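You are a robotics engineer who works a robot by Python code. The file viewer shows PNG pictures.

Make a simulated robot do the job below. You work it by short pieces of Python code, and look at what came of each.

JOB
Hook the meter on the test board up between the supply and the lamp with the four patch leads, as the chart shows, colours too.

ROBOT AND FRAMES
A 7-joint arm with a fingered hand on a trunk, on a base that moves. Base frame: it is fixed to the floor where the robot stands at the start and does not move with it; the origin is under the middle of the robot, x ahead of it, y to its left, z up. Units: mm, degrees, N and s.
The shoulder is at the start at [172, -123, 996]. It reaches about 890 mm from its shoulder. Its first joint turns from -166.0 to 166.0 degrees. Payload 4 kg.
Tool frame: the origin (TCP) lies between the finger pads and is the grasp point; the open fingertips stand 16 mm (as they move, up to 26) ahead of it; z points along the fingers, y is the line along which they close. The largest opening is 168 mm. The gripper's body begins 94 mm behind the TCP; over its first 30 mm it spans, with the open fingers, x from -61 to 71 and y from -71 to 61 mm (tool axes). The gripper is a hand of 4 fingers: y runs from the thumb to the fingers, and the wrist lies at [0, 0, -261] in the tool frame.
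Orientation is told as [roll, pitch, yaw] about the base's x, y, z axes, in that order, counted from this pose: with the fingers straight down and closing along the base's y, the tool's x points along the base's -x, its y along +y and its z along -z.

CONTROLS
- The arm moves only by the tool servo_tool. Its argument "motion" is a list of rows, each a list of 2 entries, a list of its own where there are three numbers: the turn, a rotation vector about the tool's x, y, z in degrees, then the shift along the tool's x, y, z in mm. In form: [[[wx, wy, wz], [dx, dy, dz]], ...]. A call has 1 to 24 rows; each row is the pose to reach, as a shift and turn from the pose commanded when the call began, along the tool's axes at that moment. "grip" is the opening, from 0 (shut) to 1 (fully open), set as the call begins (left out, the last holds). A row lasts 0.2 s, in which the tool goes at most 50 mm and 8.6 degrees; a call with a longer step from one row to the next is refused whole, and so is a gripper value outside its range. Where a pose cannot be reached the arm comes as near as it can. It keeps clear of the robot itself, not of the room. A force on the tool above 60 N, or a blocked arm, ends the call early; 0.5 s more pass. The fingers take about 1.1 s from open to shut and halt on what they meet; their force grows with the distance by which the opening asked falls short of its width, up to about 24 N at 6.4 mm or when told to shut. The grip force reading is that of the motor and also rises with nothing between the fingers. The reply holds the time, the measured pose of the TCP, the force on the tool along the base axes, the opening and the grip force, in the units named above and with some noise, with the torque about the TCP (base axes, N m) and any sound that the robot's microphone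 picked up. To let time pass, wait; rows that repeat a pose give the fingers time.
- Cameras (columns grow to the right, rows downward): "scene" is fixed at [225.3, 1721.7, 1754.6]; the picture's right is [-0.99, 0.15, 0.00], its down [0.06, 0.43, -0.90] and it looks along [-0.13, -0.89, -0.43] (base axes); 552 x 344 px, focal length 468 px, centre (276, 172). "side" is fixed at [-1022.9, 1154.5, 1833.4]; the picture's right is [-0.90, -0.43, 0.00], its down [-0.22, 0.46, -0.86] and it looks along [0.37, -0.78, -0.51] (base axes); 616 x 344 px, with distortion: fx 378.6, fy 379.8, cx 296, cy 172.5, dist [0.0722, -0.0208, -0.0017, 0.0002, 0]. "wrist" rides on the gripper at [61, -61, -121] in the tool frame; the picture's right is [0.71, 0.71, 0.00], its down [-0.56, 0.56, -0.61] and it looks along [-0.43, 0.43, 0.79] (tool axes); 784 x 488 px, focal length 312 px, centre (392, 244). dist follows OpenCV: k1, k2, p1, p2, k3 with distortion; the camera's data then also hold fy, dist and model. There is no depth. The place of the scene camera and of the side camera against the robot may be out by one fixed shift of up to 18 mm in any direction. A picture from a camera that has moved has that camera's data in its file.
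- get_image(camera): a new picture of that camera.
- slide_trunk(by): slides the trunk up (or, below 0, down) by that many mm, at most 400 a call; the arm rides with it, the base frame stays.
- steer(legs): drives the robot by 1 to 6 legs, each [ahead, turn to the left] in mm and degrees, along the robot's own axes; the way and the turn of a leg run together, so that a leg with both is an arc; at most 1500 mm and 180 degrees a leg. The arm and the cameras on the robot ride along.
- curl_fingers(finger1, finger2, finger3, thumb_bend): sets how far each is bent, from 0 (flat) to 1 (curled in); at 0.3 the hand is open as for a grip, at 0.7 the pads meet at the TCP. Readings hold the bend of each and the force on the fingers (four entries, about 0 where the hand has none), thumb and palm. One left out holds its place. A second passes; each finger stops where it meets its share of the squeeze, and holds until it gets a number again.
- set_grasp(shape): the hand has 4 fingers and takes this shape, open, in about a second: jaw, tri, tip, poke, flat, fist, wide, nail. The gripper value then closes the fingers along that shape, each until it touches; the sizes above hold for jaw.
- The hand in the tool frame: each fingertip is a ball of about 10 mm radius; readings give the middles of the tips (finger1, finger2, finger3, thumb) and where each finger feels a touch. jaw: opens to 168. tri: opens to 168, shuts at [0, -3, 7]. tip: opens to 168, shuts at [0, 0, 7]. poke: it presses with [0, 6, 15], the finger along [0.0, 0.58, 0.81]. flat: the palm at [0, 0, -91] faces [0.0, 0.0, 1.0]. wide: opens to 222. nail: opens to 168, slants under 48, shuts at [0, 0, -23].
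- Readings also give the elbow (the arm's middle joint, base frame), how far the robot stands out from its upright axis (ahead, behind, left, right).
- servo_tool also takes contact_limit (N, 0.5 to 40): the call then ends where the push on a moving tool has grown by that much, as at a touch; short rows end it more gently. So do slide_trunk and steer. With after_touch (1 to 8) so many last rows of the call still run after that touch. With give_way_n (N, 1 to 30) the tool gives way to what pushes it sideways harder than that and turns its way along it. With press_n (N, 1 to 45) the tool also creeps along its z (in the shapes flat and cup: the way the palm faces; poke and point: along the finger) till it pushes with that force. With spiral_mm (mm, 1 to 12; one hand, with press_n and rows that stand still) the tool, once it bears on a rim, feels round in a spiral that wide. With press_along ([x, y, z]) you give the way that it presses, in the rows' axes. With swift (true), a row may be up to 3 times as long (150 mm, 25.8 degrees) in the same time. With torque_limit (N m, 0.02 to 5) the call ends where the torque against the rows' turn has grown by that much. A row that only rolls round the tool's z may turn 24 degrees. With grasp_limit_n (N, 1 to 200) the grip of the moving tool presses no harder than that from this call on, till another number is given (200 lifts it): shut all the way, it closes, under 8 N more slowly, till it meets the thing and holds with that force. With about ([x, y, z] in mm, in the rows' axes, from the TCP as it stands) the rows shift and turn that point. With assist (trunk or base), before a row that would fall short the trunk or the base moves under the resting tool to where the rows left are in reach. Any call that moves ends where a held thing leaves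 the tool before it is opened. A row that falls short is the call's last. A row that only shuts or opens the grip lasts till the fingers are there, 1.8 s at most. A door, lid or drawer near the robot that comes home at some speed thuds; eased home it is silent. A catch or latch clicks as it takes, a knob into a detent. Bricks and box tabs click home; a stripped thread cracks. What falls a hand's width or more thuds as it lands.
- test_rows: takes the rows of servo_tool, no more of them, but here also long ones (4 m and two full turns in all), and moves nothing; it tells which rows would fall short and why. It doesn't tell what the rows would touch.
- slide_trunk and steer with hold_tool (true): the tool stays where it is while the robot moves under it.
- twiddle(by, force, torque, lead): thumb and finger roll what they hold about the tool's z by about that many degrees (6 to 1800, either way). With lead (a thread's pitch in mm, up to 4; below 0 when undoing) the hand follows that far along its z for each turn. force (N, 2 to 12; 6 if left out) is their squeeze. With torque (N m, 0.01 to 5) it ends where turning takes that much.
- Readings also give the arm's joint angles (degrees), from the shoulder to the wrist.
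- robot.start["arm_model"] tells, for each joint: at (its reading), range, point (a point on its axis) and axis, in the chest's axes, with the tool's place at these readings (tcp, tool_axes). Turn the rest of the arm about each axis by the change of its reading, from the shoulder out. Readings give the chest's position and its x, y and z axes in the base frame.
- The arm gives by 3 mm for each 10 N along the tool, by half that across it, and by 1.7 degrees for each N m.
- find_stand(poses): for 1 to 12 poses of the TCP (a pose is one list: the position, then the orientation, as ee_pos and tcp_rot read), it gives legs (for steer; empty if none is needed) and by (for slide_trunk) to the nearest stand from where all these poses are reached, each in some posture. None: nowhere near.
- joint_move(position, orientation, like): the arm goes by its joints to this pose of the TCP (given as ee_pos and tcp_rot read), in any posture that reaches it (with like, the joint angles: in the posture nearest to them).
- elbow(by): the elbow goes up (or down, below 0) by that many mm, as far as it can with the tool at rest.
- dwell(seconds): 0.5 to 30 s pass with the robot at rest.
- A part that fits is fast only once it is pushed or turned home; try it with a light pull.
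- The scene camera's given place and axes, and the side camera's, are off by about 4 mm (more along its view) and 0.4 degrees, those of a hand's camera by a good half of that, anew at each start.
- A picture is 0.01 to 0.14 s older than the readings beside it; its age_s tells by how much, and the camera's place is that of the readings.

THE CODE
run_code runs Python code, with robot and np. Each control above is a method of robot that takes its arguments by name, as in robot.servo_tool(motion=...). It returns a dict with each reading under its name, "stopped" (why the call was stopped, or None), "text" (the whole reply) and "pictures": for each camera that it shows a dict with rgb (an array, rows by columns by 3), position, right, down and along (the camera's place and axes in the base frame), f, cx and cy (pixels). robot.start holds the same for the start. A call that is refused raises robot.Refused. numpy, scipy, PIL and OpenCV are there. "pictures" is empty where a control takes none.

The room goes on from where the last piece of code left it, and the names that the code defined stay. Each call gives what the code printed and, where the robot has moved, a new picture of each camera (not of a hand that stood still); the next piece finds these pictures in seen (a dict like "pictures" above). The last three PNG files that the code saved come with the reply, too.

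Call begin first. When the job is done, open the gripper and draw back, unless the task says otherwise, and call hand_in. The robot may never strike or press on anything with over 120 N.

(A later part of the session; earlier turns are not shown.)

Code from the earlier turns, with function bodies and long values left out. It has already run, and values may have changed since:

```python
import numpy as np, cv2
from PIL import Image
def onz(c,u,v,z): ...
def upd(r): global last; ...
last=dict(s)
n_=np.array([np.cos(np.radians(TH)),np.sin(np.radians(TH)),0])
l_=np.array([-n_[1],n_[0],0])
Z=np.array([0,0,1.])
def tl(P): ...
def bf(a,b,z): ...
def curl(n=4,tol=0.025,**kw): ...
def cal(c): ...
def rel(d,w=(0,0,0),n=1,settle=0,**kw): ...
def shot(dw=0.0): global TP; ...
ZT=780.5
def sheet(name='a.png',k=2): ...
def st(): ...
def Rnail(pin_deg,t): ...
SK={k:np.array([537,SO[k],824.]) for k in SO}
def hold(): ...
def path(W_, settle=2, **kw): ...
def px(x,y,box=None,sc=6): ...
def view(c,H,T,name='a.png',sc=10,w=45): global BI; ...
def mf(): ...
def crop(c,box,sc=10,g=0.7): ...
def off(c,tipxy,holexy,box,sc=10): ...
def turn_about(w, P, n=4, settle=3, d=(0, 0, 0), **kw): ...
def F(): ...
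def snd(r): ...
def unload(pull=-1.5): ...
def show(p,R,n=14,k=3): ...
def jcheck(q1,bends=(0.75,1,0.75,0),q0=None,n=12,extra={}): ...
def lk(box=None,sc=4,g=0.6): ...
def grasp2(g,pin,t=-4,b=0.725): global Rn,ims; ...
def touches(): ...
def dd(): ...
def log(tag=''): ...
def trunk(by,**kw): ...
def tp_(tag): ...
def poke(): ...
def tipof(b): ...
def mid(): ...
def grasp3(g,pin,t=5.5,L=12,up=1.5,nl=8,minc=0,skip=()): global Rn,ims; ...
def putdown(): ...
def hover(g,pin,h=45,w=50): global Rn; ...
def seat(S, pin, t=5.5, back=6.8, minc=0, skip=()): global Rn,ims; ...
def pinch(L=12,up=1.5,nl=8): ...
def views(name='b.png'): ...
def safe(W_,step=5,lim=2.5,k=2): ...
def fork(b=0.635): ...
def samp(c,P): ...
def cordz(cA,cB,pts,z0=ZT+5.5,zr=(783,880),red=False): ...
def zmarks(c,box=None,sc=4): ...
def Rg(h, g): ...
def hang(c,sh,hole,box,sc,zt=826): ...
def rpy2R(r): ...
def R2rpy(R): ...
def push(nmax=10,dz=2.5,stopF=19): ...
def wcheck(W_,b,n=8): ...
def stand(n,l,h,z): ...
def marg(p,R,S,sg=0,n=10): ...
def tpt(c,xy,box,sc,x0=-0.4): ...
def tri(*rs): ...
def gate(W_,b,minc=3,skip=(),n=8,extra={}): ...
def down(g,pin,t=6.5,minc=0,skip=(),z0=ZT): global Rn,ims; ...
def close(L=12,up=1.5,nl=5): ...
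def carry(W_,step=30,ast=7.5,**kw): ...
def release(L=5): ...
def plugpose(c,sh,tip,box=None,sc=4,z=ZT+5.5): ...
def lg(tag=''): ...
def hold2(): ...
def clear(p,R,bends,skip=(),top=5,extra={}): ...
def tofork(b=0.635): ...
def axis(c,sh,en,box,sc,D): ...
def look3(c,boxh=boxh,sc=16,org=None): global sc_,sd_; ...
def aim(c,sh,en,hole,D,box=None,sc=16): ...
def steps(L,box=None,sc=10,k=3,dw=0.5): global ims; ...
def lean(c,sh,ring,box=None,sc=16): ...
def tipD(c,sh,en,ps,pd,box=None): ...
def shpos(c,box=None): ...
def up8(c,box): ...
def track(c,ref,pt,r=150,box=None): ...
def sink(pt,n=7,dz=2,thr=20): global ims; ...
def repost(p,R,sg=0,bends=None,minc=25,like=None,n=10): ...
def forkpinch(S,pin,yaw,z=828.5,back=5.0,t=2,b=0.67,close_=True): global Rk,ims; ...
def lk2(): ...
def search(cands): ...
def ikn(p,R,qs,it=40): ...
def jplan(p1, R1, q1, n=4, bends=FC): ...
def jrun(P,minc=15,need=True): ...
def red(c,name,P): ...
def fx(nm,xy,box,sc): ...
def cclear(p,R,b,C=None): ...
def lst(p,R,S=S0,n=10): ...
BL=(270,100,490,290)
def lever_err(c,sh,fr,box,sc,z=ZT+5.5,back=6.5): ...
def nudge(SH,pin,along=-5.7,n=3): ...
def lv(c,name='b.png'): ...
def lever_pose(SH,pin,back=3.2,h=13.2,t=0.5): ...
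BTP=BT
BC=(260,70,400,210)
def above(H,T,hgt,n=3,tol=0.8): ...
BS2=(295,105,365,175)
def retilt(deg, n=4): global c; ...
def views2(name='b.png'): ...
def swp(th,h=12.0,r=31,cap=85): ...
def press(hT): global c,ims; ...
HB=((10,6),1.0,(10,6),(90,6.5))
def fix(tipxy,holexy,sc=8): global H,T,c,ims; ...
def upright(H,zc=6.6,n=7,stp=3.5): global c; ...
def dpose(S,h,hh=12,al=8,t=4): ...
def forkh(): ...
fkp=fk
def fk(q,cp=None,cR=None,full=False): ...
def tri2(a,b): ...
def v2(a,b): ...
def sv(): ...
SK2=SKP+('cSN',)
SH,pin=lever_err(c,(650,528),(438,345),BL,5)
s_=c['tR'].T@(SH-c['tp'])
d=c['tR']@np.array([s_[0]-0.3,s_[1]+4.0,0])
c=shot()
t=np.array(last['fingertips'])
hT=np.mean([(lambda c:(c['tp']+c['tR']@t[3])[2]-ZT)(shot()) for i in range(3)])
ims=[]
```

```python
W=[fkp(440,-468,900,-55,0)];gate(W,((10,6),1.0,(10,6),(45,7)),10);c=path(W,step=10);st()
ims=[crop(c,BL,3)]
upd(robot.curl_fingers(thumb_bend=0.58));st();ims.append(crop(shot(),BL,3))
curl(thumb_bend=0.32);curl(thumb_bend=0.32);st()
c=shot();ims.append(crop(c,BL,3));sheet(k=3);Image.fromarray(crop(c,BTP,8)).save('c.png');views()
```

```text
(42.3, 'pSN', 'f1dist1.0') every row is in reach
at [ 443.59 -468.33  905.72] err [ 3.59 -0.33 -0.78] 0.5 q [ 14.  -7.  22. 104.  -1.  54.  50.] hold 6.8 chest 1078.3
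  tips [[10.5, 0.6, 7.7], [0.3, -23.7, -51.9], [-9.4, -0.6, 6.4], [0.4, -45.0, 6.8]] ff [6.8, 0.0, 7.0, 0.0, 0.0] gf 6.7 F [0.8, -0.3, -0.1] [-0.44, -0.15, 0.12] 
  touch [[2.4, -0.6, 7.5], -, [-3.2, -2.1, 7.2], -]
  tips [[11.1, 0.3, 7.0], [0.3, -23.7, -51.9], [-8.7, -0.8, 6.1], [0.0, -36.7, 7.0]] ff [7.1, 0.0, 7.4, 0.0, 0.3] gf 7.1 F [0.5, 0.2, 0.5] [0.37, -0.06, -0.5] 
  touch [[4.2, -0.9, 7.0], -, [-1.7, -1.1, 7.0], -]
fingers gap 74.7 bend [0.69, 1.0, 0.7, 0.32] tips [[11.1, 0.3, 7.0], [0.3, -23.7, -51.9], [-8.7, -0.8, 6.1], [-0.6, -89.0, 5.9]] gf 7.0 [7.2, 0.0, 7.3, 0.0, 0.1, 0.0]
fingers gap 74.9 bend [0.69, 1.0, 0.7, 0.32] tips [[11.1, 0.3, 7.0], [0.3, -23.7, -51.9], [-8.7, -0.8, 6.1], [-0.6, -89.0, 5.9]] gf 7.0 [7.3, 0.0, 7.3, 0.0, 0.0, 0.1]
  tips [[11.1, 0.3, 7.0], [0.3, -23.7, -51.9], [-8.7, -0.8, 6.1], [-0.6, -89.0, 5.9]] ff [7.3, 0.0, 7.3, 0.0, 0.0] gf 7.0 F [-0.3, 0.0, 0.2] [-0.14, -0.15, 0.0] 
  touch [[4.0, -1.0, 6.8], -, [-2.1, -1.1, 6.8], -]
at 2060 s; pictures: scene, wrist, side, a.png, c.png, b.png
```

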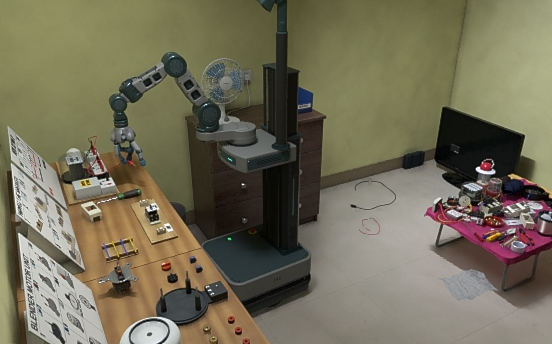

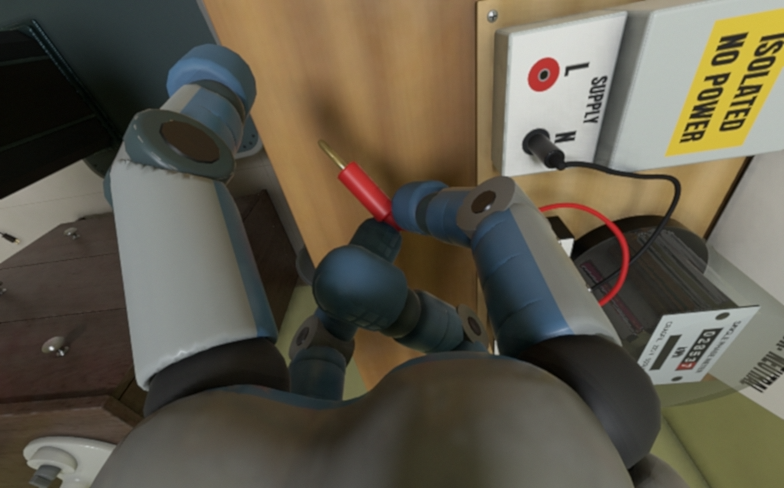

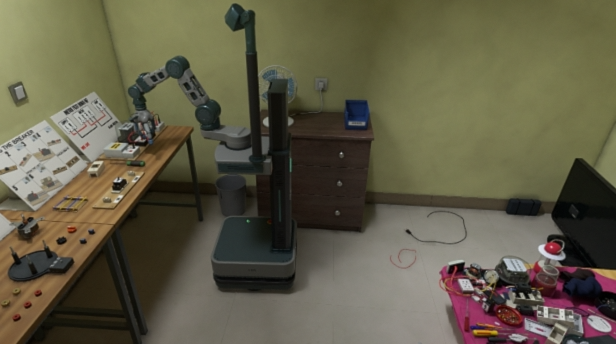

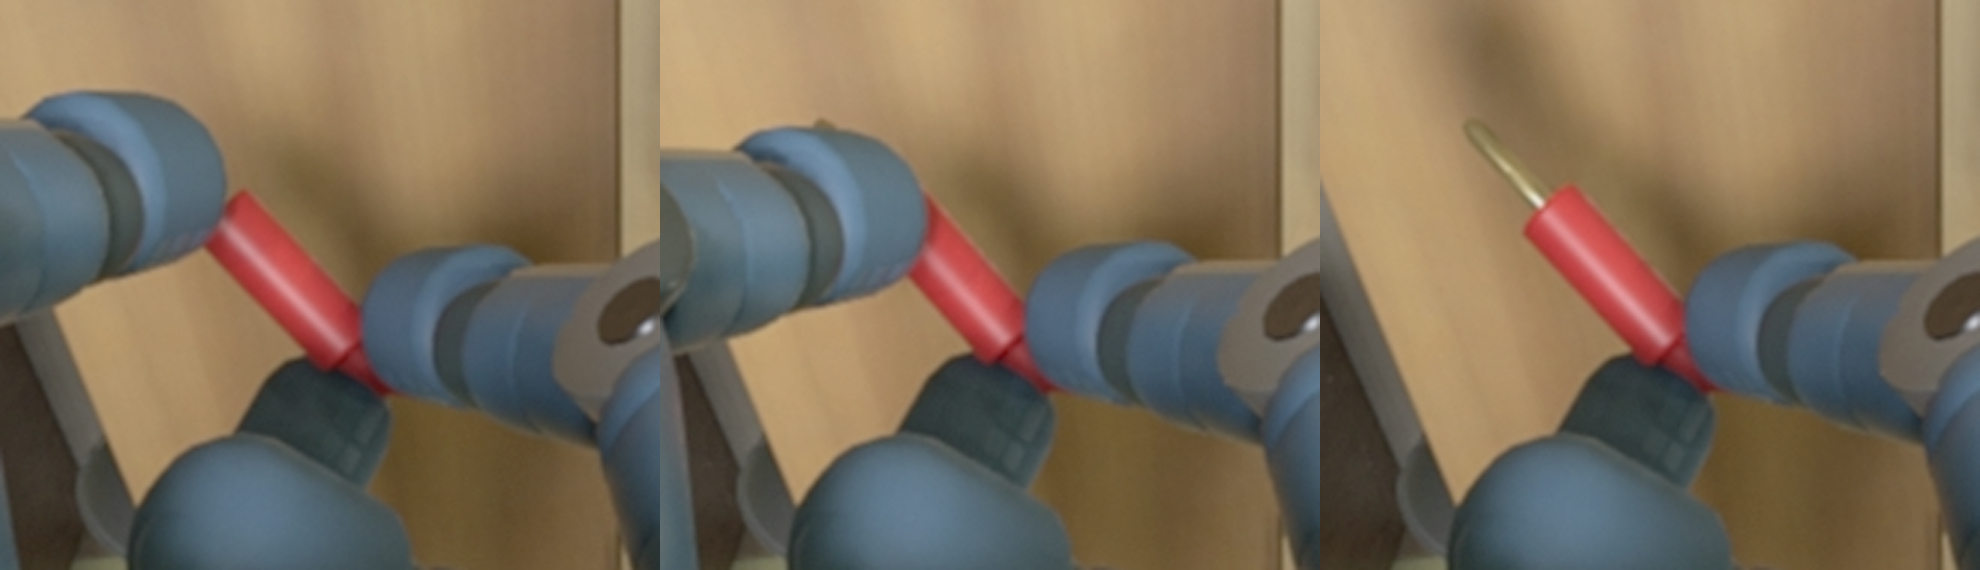

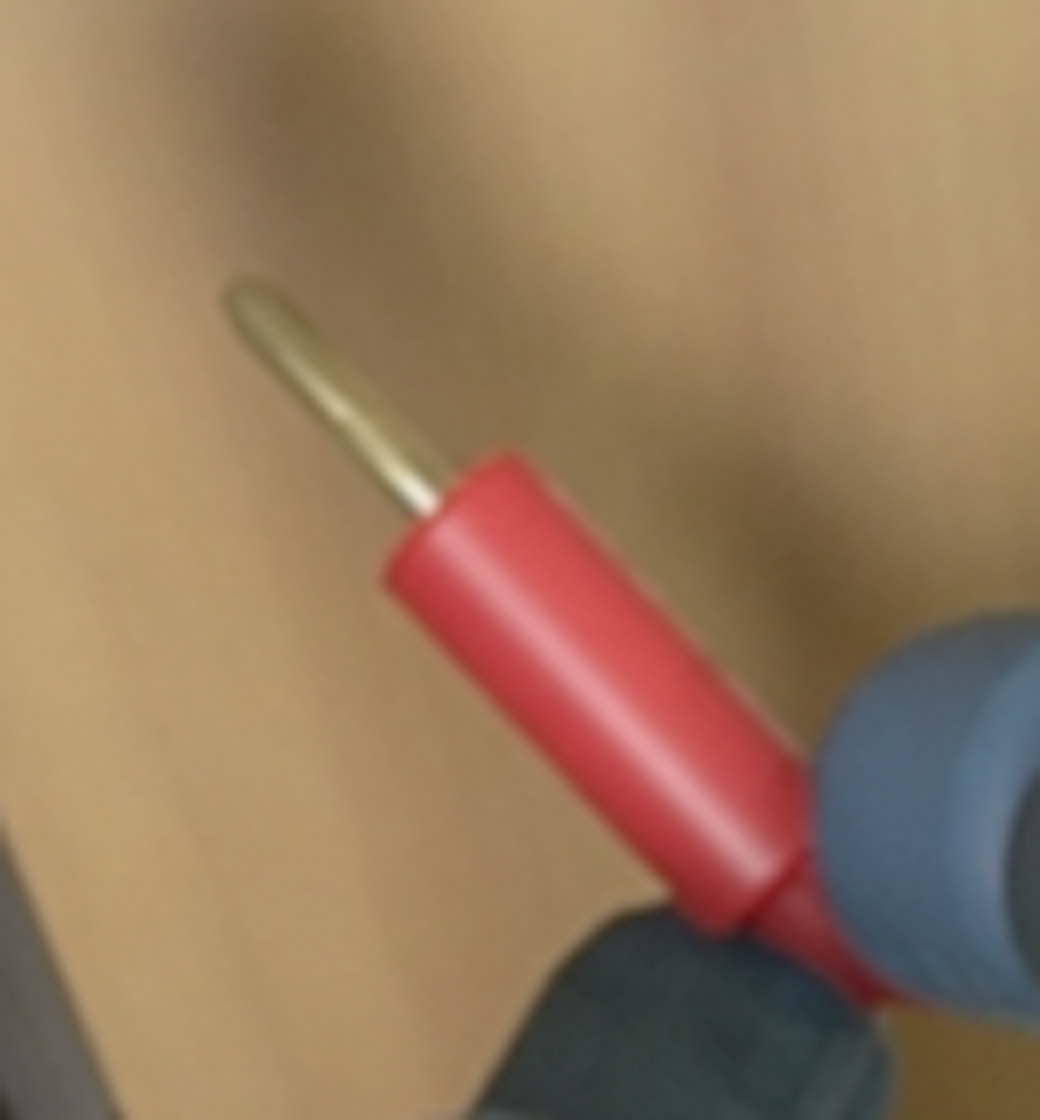

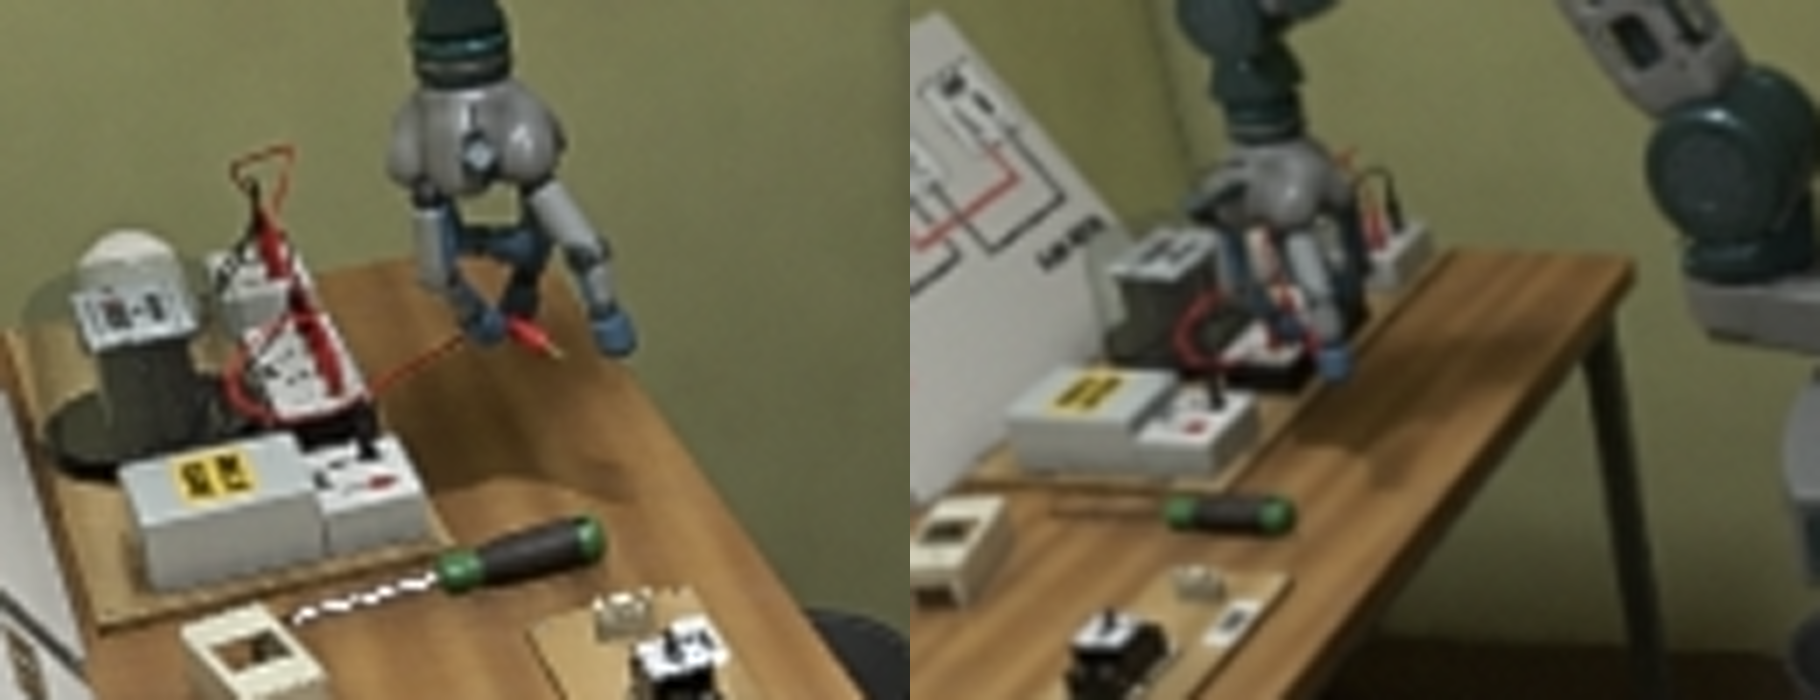

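```python
T=tpt(c,(238,289),BTP,8,0.6);print(T)
H=bf(*SK['SL'][:2],823.4)
for h in (-12,-17,-22):
 for t in (48,50):
  for th in ((90,6.5),(94,6.2)):
    R=Rnail(h,-t);B=((10,6),1.0,(10,6),th)
    print(h,t,th[0],[clear(H+z*Z-R@T,R,B,skip=SK2,top=1)[0] for z in (10,-3)],'final',clear(bf(*SK['SL'][:2],859)-R@np.array([0,0,6.5]),R,((10,6),1.0,(10,6),(76,7)),skip=SK2,top=1))
W=[fkp(450,-440,970,-45,-10),fkp(480,-405,1020,-30,-28),fkp(545,-405,1020,-18,-45)]
gate(W,HB,10);ims=[]
for w in W:
    c=path([w],step=10,contact_limit=4);ims.append(sv());print(F())
    if last['stopped']:break
sheet(k=3);views()
```

```text
[  0.6  -51.52  21.36]
-12 48 90 [(3.7, 'supT', 'f4tip'), (3.3, 'board', 'f4tip')] final [(4.2, 'pSN', 'f3dist0.4')]
-12 48 94 [(6.5, 'supT', 'f4tip'), (1.1, 'board', 'f4tip')] final [(4.2, 'pSN', 'f3dist0.4')]
-12 50 90 [(3.1, 'supT', 'f4tip'), (2.0, 'board', 'f4tip')] final [(4.4, 'pSN', 'f3dist0.4')]
-12 50 94 [(5.8, 'supT', 'f4tip'), (-0.5, 'board', 'f4tip')] final [(4.4, 'pSN', 'f3dist0.4')]
-17 48 90 [(3.0, 'supT', 'f4tip'), (3.0, 'supT', 'f4tip')] final [(6.6, 'pSN', 'f3dist0.4')]
-17 48 94 [(5.7, 'supT', 'f4tip'), (0.8, 'board', 'f4tip')] final [(6.6, 'pSN', 'f3dist0.4')]
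-17 50 90 [(2.3, 'supT', 'f4tip'), (2.0, 'board', 'f4tip')] final [(6.2, 'board', 'f4tip')]
-17 50 94 [(5.0, 'supT', 'f4tip'), (-0.7, 'board', 'f4tip')] final [(6.2, 'board', 'f4tip')]
-22 48 90 [(1.9, 'supT', 'f4tip'), (1.9, 'supT', 'f4tip')] final [(7.8, 'board', 'f4tip')]
-22 48 94 [(4.6, 'supT', 'f4tip'), (0.6, 'board', 'f4tip')] final [(7.8, 'board', 'f4tip')]
-22 50 90 [(1.3, 'supT', 'f4tip'), (1.3, 'supT', 'f4tip')] final [(5.3, 'board', 'f4tip')]
-22 50 94 [(3.9, 'supT', 'f4tip'), (-0.9, 'board', 'f4tip')] final [(5.3, 'board', 'f4tip')]
(62.1, 'cSN', 'f1dist0.6') (98.8, 'cSN', 'f1tip') (95.2, 'cSN', 'f4tip') every row is in reach
at [ 446.71 -438.99  976.09] err [-2.49  0.21 -0.31] 0.2 q [ 10. -13.  10. 107.  14.  56.  38.] hold 7.2 chest 1078.3
[-0.3  0.2  0.5]
at [ 479.14 -403.06 1024.73] err [ 1.78  0.41 -1.01] 0.6 q [  4. -19.   2. 113.  29.  42.  24.] hold 7.4 chest 1078.3
[-0.1  0.3  0. ]
at [ 540.05 -404.59 1026.29] err [-0.58 -1.01  1.69] 0.2 q [  6. -22.   4. 120.  26.  15.  20.] hold 7.3 chest 1078.3
[ 0.2 -0.3 -0.5]
at 2070 s; pictures: scene, wrist, side, a.png, b.png
```

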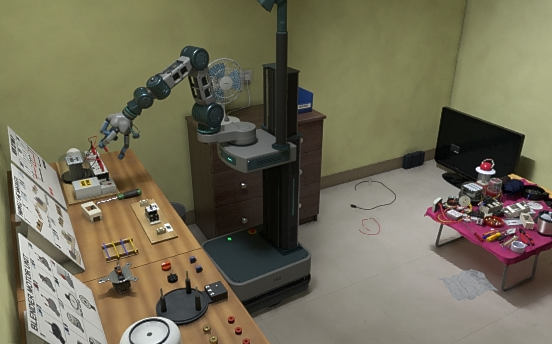

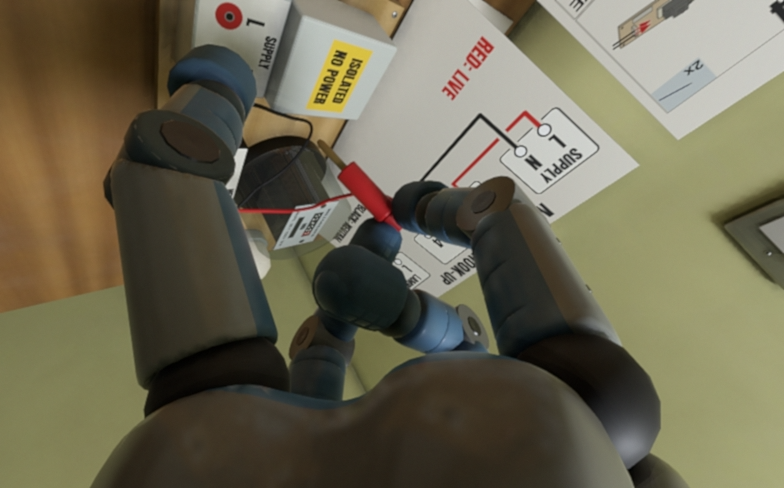

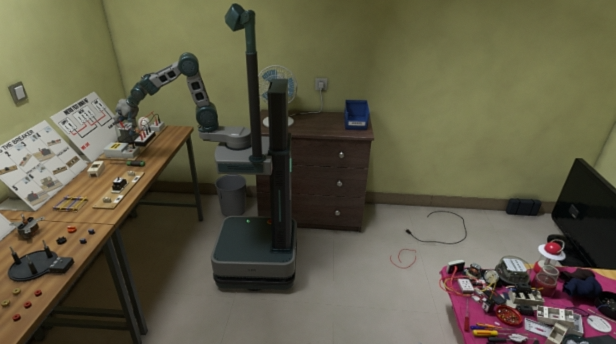

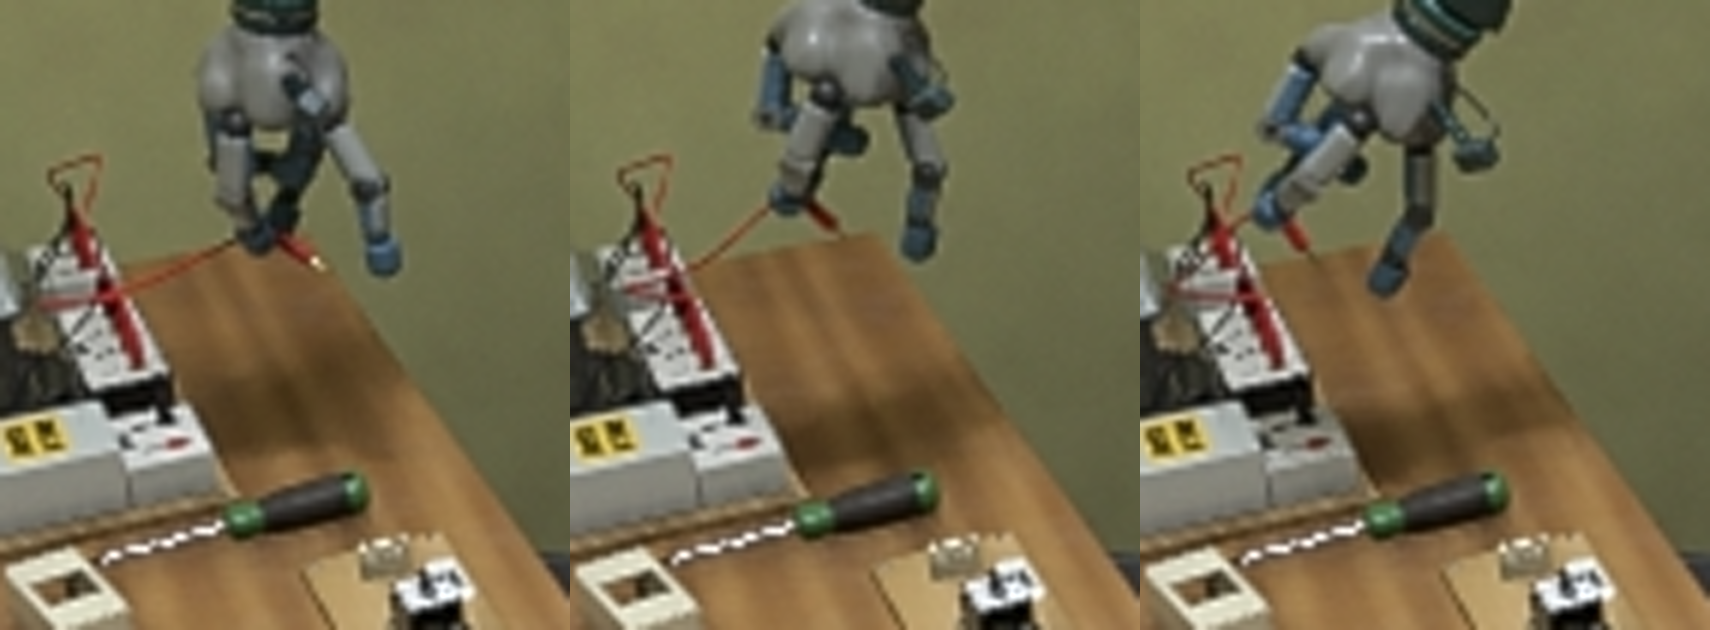

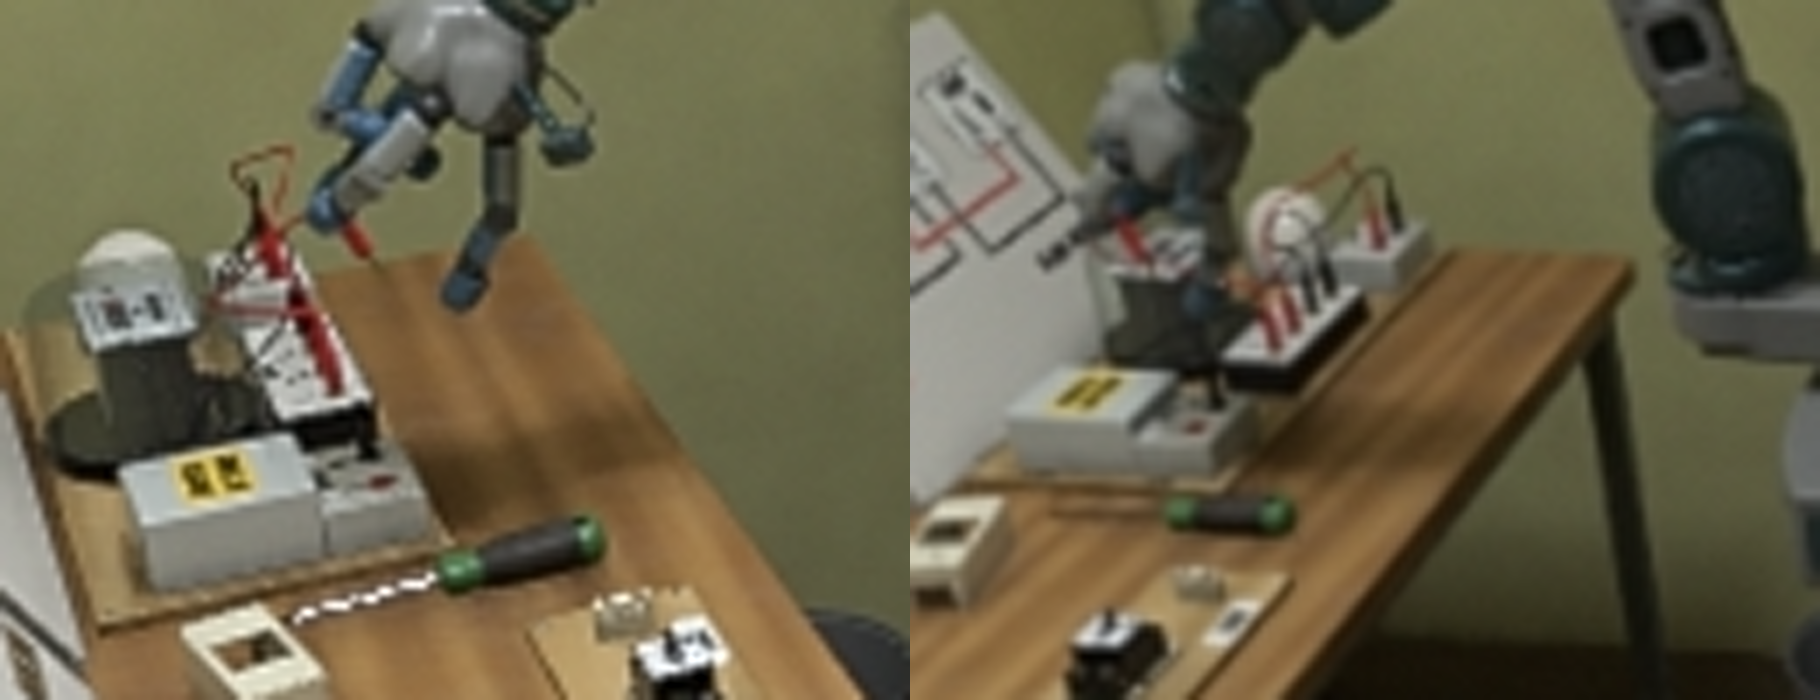

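```python
curl(thumb_bend=0.26,tol=0.02);curl(thumb_bend=0.308,tol=0.01)
th=last['fingertips'][3];HB2=((10,6),1.0,(10,6),(-th[1],th[2]))
Ri=Rnail(-16,-48)
W=[(H+55*Z-Ri@T,Ri),(H+15*Z-Ri@T,Ri)]
gate(W,HB2,2.5,skip=SK2)
c=path(W[:1],step=10);c=path(W[1:],step=8);st()
Image.fromarray(crop(c,BC,7)).save('a.png');views()
```

```text
fingers gap 84.1 bend [0.69, 1.0, 0.7, 0.24] tips [[11.1, 0.3, 7.0], [0.3, -23.7, -51.9], [-8.7, -0.8, 6.1], [-0.1, -98.0, 4.8]] gf 7.5 [7.3, 0.1, 7.2, 0.1, 0.0, 0.0]
fingers gap 78.7 bend [0.69, 1.0, 0.7, 0.3] tips [[11.1, 0.3, 7.0], [0.3, -23.7, -51.9], [-8.7, -0.8, 6.1], [0.4, -93.5, 7.1]] gf 6.7 [7.3, 0.1, 7.3, 0.1, 0.1, 0.0]
(26.5, 'supT', 'f4tip') (5.0, 'supT', 'f4tip') every row is in reach
at [ 554.64 -433.44  928.83] err [-1.47  1.66 -2.15] 0.4 q [ 10. -21.  18. 127.  21.  -9.  24.] hold 7.4 chest 1078.3
at [ 557.33 -434.85  892.39] err [1.22 0.25 1.41] 0.5 q [ 10. -20.  25. 127.  22. -15.  26.] hold 7.3 chest 1078.3
  tips [[11.1, 0.3, 7.0], [0.3, -23.7, -51.9], [-8.7, -0.8, 6.1], [0.4, -93.5, 7.1]] ff [7.3, 0.0, 7.3, 0.0, 0.1] gf 7.4 F [-0.3, -0.1, 0.6] [-0.03, -0.01, -0.51] 
  touch [[4.7, -0.8, 7.0], -, [-2.6, -1.5, 6.4], -]
at 2077 s; pictures: scene, wrist, side, a.png, b.png
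```

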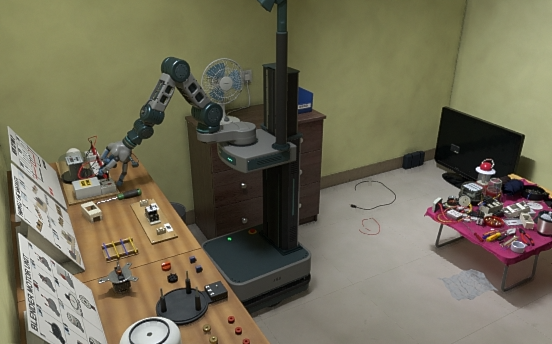

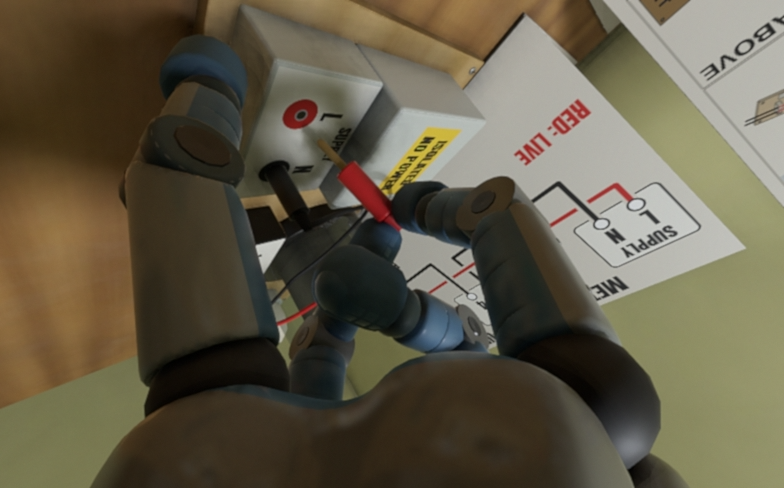

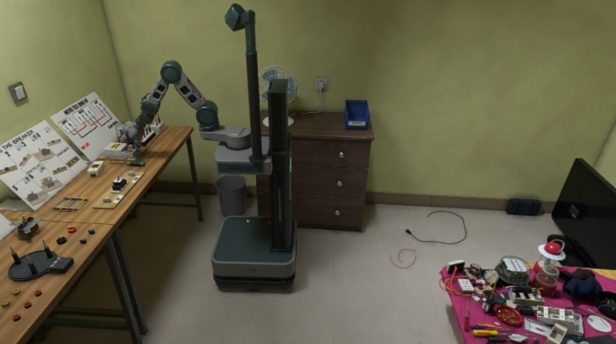

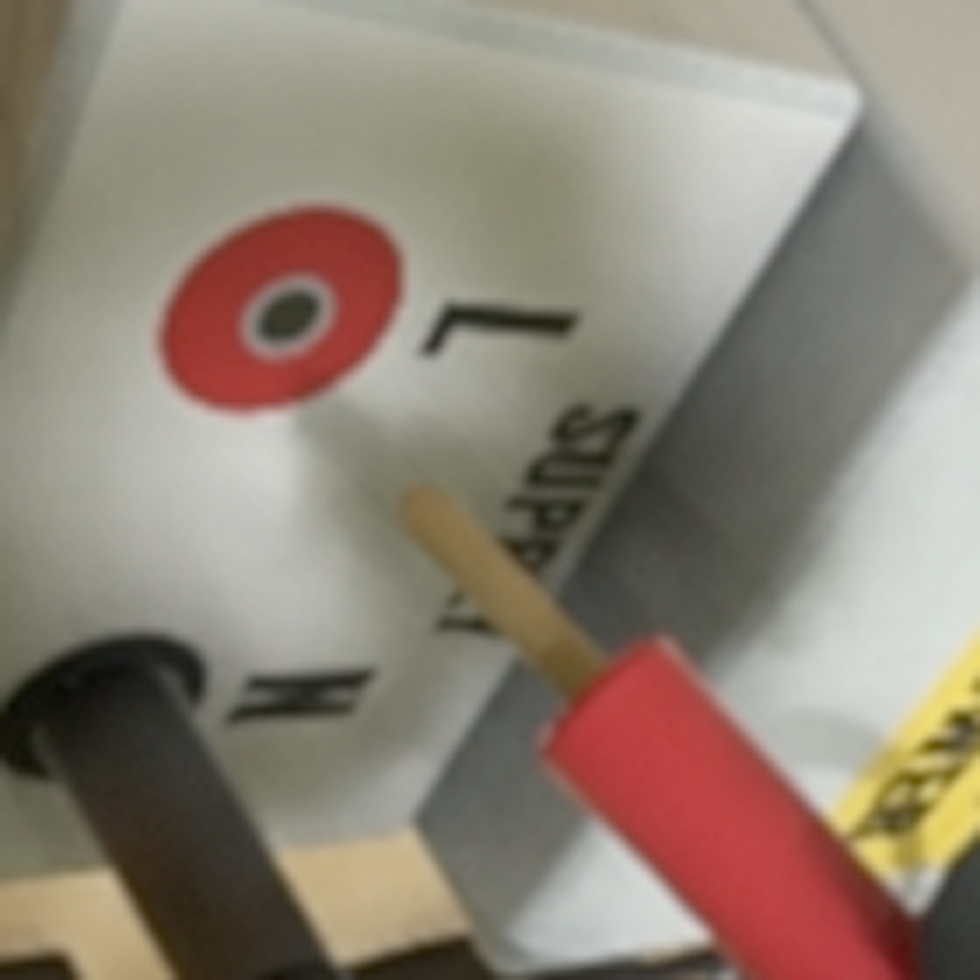

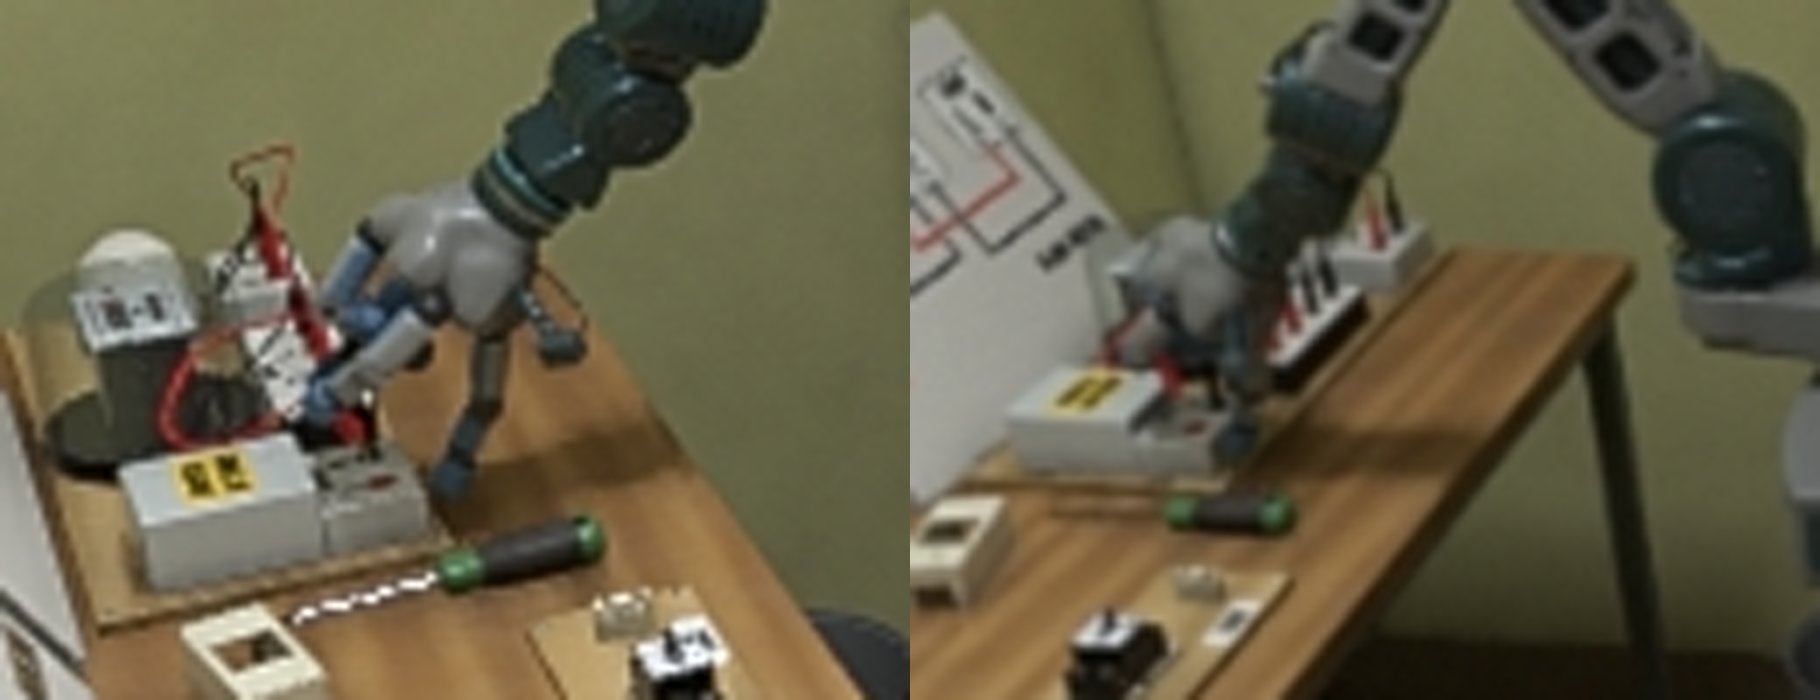

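```python
H=onz(cal(c),*px(289,316,BC,7),823.4);T=tpt(c,(413,491),BC,7,0.6);print(tl(H),T)
c=above(H,T,2.5);st();ims=[crop(c,BS2,8,0.7)]
for k in range(3):
    r=trunk(-1.8,contact_limit=1.6);c=shot();e=H-(c['tp']+c['tR']@T);print(tl(e).round(1),r['stopped'] and 'stop',F(),last['finger forces'][:5]);ims.append(crop(c,BS2,8,0.7))
    if r['stopped'] or F()[2]>1.5 or e[2]>1.5:break
sheet(k=2)
```

```text
[ 538.22 -429.41  823.4 ] [  0.6  -52.02  21.67]
  e [ -1.1  -0.2 -15.9]
  e [  0.    2.1 -15.8]
  e [  1.9  -0.8 -14.4]
e [ 1.2  0.1 -3.3] None [-0.   0.2 -0.6] 7.4
  tips [[11.1, 0.3, 7.0], [0.3, -23.7, -51.9], [-8.7, -0.8, 6.1], [0.4, -93.5, 7.1]] ff [7.4, 0.0, 7.4, 0.0, 0.1] gf 7.0 F [-0.1, 0.2, -0.6] None 
  touch [[4.3, -0.8, 7.7], -, [-2.1, -1.5, 6.0], -]
[ 1.8  1.4 -1.5] None [-0.4  0.3 -0.5] [7.3, 0.1, 7.5, 0.0, 0.0]
[ 0.6 -1.   1. ] None [ 0.1  0.9 -0.7] [7.4, 0.0, 7.5, 0.0, 0.0]
[ 1.1 -1.1  2.2] None [ 0.  -0.4 -0.6] [7.2, 0.1, 7.6, 0.0, 0.0]
at 2082 s; pictures: scene, wrist, side, a.png
```

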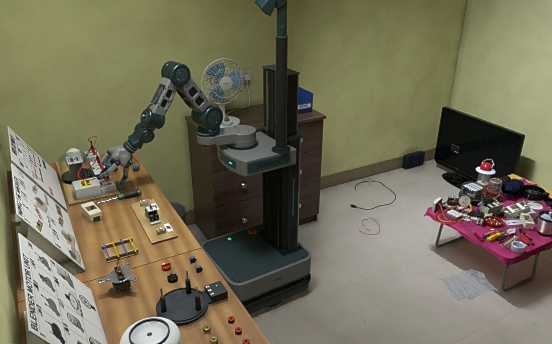

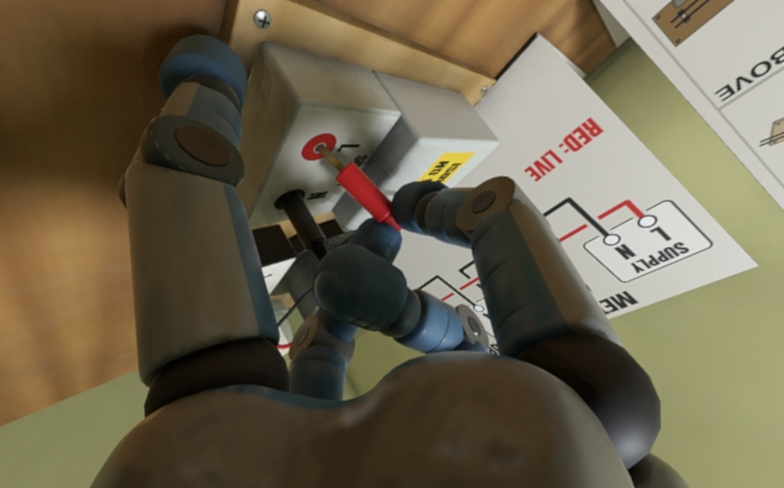

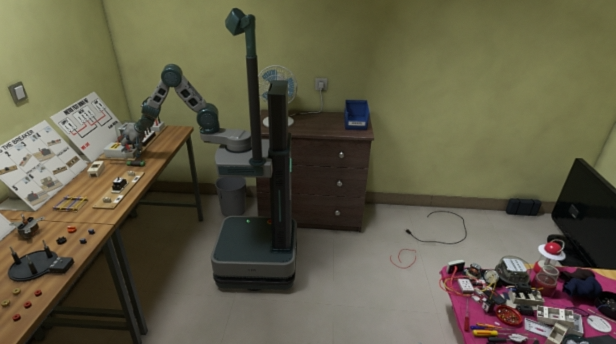

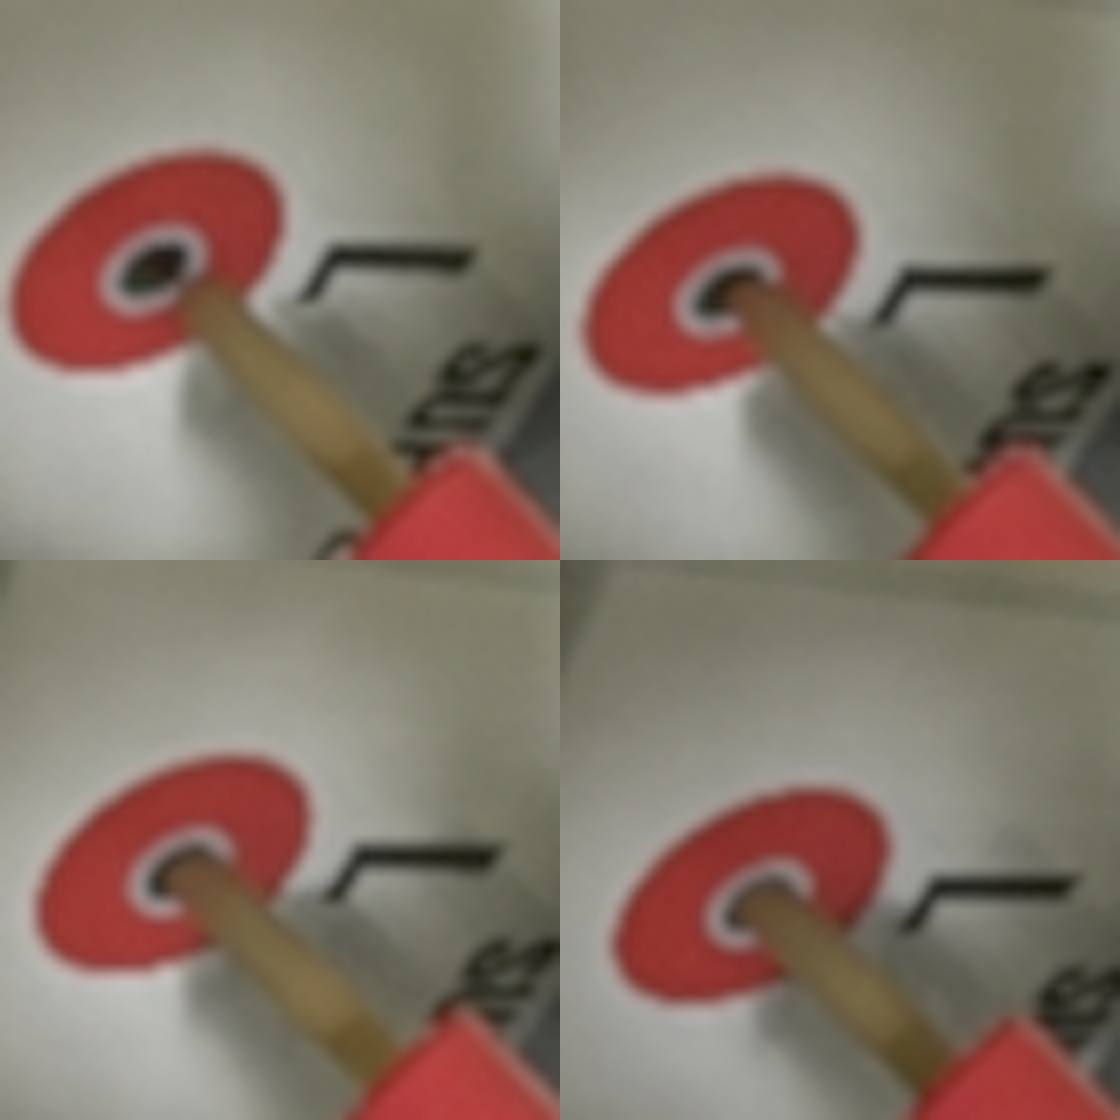

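```python
ims=[]
upright(H-0.8*c['tR'][:,0],6.5,n=9);sheet(k=4);st()
```

```text
e [-21.5   5.    0. ]    [ 556.7 -435.2  870.7] [ 0.5 -0.   1.7] 7.5 [[3.8, -1.6, 6.6], [-2.5, -1.1, 7.4]] 0.1
e [-18.1   4.6   0. ]    [ 555.  -434.7  870.1] [ 0.6 -0.9  5.7] 8.6 [[4.7, -2.5, 6.4], [-3.3, -1.5, 6.8]] 0.0
e [-16.4   4.2   0. ]    [ 551.4 -432.9  871.7] [ 1.9 -0.3  6.9] 9.0 [[5.0, -1.6, 7.0], [-2.9, -1.5, 6.7]] 0.1
  tips [[11.1, 0.3, 7.0], [0.3, -23.7, -51.9], [-8.7, -0.8, 6.1], [0.4, -93.5, 7.1]] ff [9.0, 0.0, 9.7, 0.1, 0.1] gf 9.1 F [1.9, 0.4, 7.3] [1.85, 0.42, 6.93] 
  touch [[5.0, -1.6, 7.0], -, [-2.9, -1.5, 6.7], -]
at 2085 s; pictures: scene, wrist, side, a.png
```

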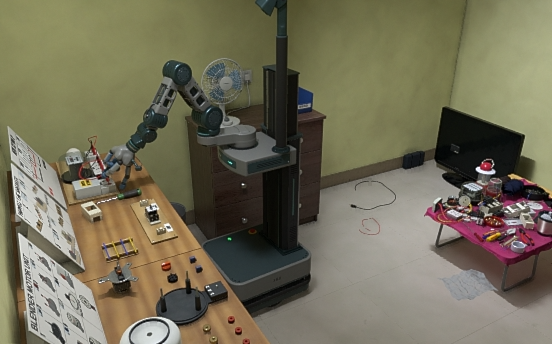

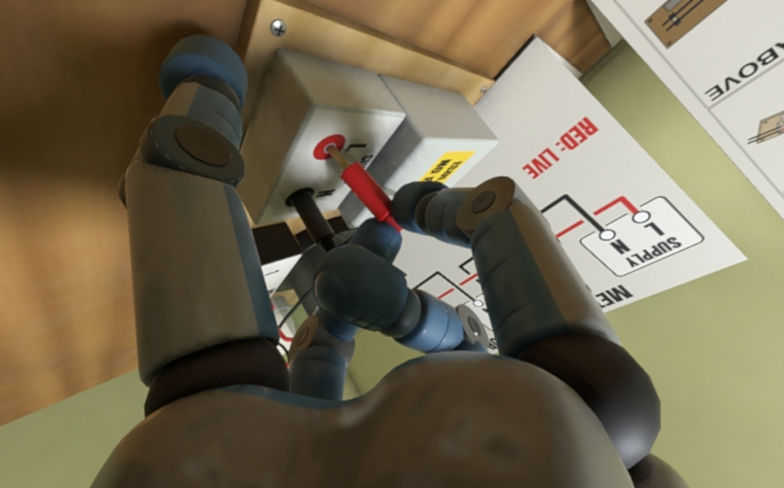

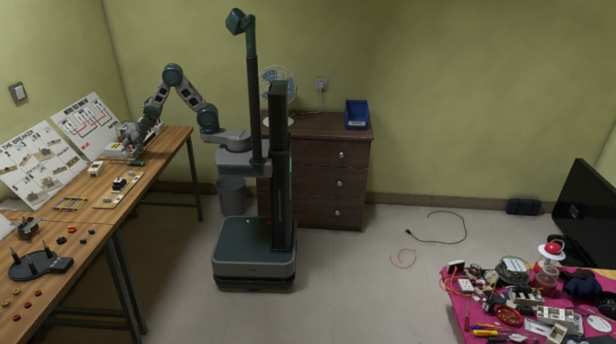

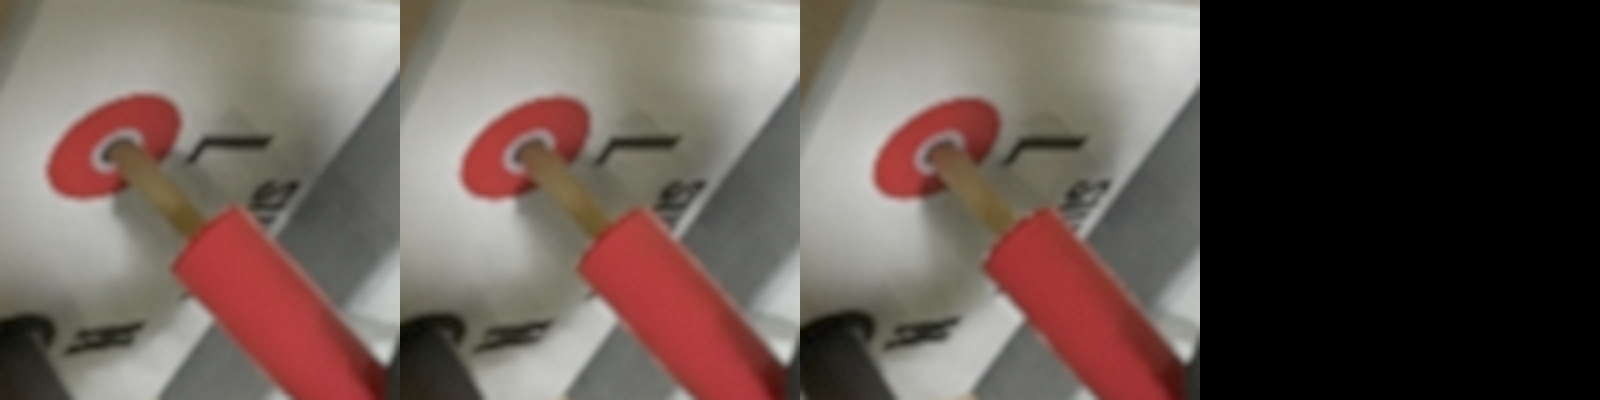

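```python
rel(1.2*Z,n=1,settle=3);st()
ims=[]
upright(H-0.8*c['tR'][:,0],6.5,n=8);sheet(k=4);st()
```

```text
tips [[11.1, 0.3, 7.0], [0.3, -23.7, -51.9], [-8.7, -0.8, 6.1], [0.4, -93.5, 7.1]] ff [8.7, 0.0, 9.0, 0.1, 0.0] gf 9.3 F [1.1, 0.9, 4.4] [1.22, 0.13, 5.6] 
  touch [[5.4, -0.4, 6.8], -, [-3.2, -2.2, 7.3], -]
e [-11.3   3.1   0. ]    [ 547.9 -431.7  871.9] [ 0.6 -0.1  5. ] 8.5 [[4.8, -1.2, 6.4], [-1.9, -1.7, 7.3]] 0.0
e [-9.3  1.2  0. ]    [ 542.5 -432.1  871.5] [ 1.3 -0.3  4.7] 8.2 [[5.4, -2.4, 7.9], [-1.9, -2.0, 7.1]] 0.0
e [-3.9  1.6  0. ]    [ 540.  -431.4  872.2] [ 0.3 -0.1  2.9] 7.7 [[4.1, -1.3, 7.8], [-2.5, -0.9, 7.6]] 0.0
e [-1.3  0.8  0. ]    [ 539.7 -430.2  871.4] [0.4 0.2 3. ] 7.8 [[5.5, -1.6, 7.9], [-1.9, -0.4, 7.2]] 0.0
e [-1.1 -0.4  0. ]   tips [[11.1, 0.3, 7.0], [0.3, -23.7, -51.9], [-8.7, -0.8, 6.1], [0.4, -93.5, 7.1]] ff [8.4, 0.0, 7.8, 0.1, 0.0] gf 8.2 F [1.3, 0.7, 3.1] [0.3, 0.34, 2.96] 
  touch [[5.5, -1.6, 7.9], -, [-1.9, -0.4, 7.2], -]
at 2090 s; pictures: scene, wrist, side, a.png
```

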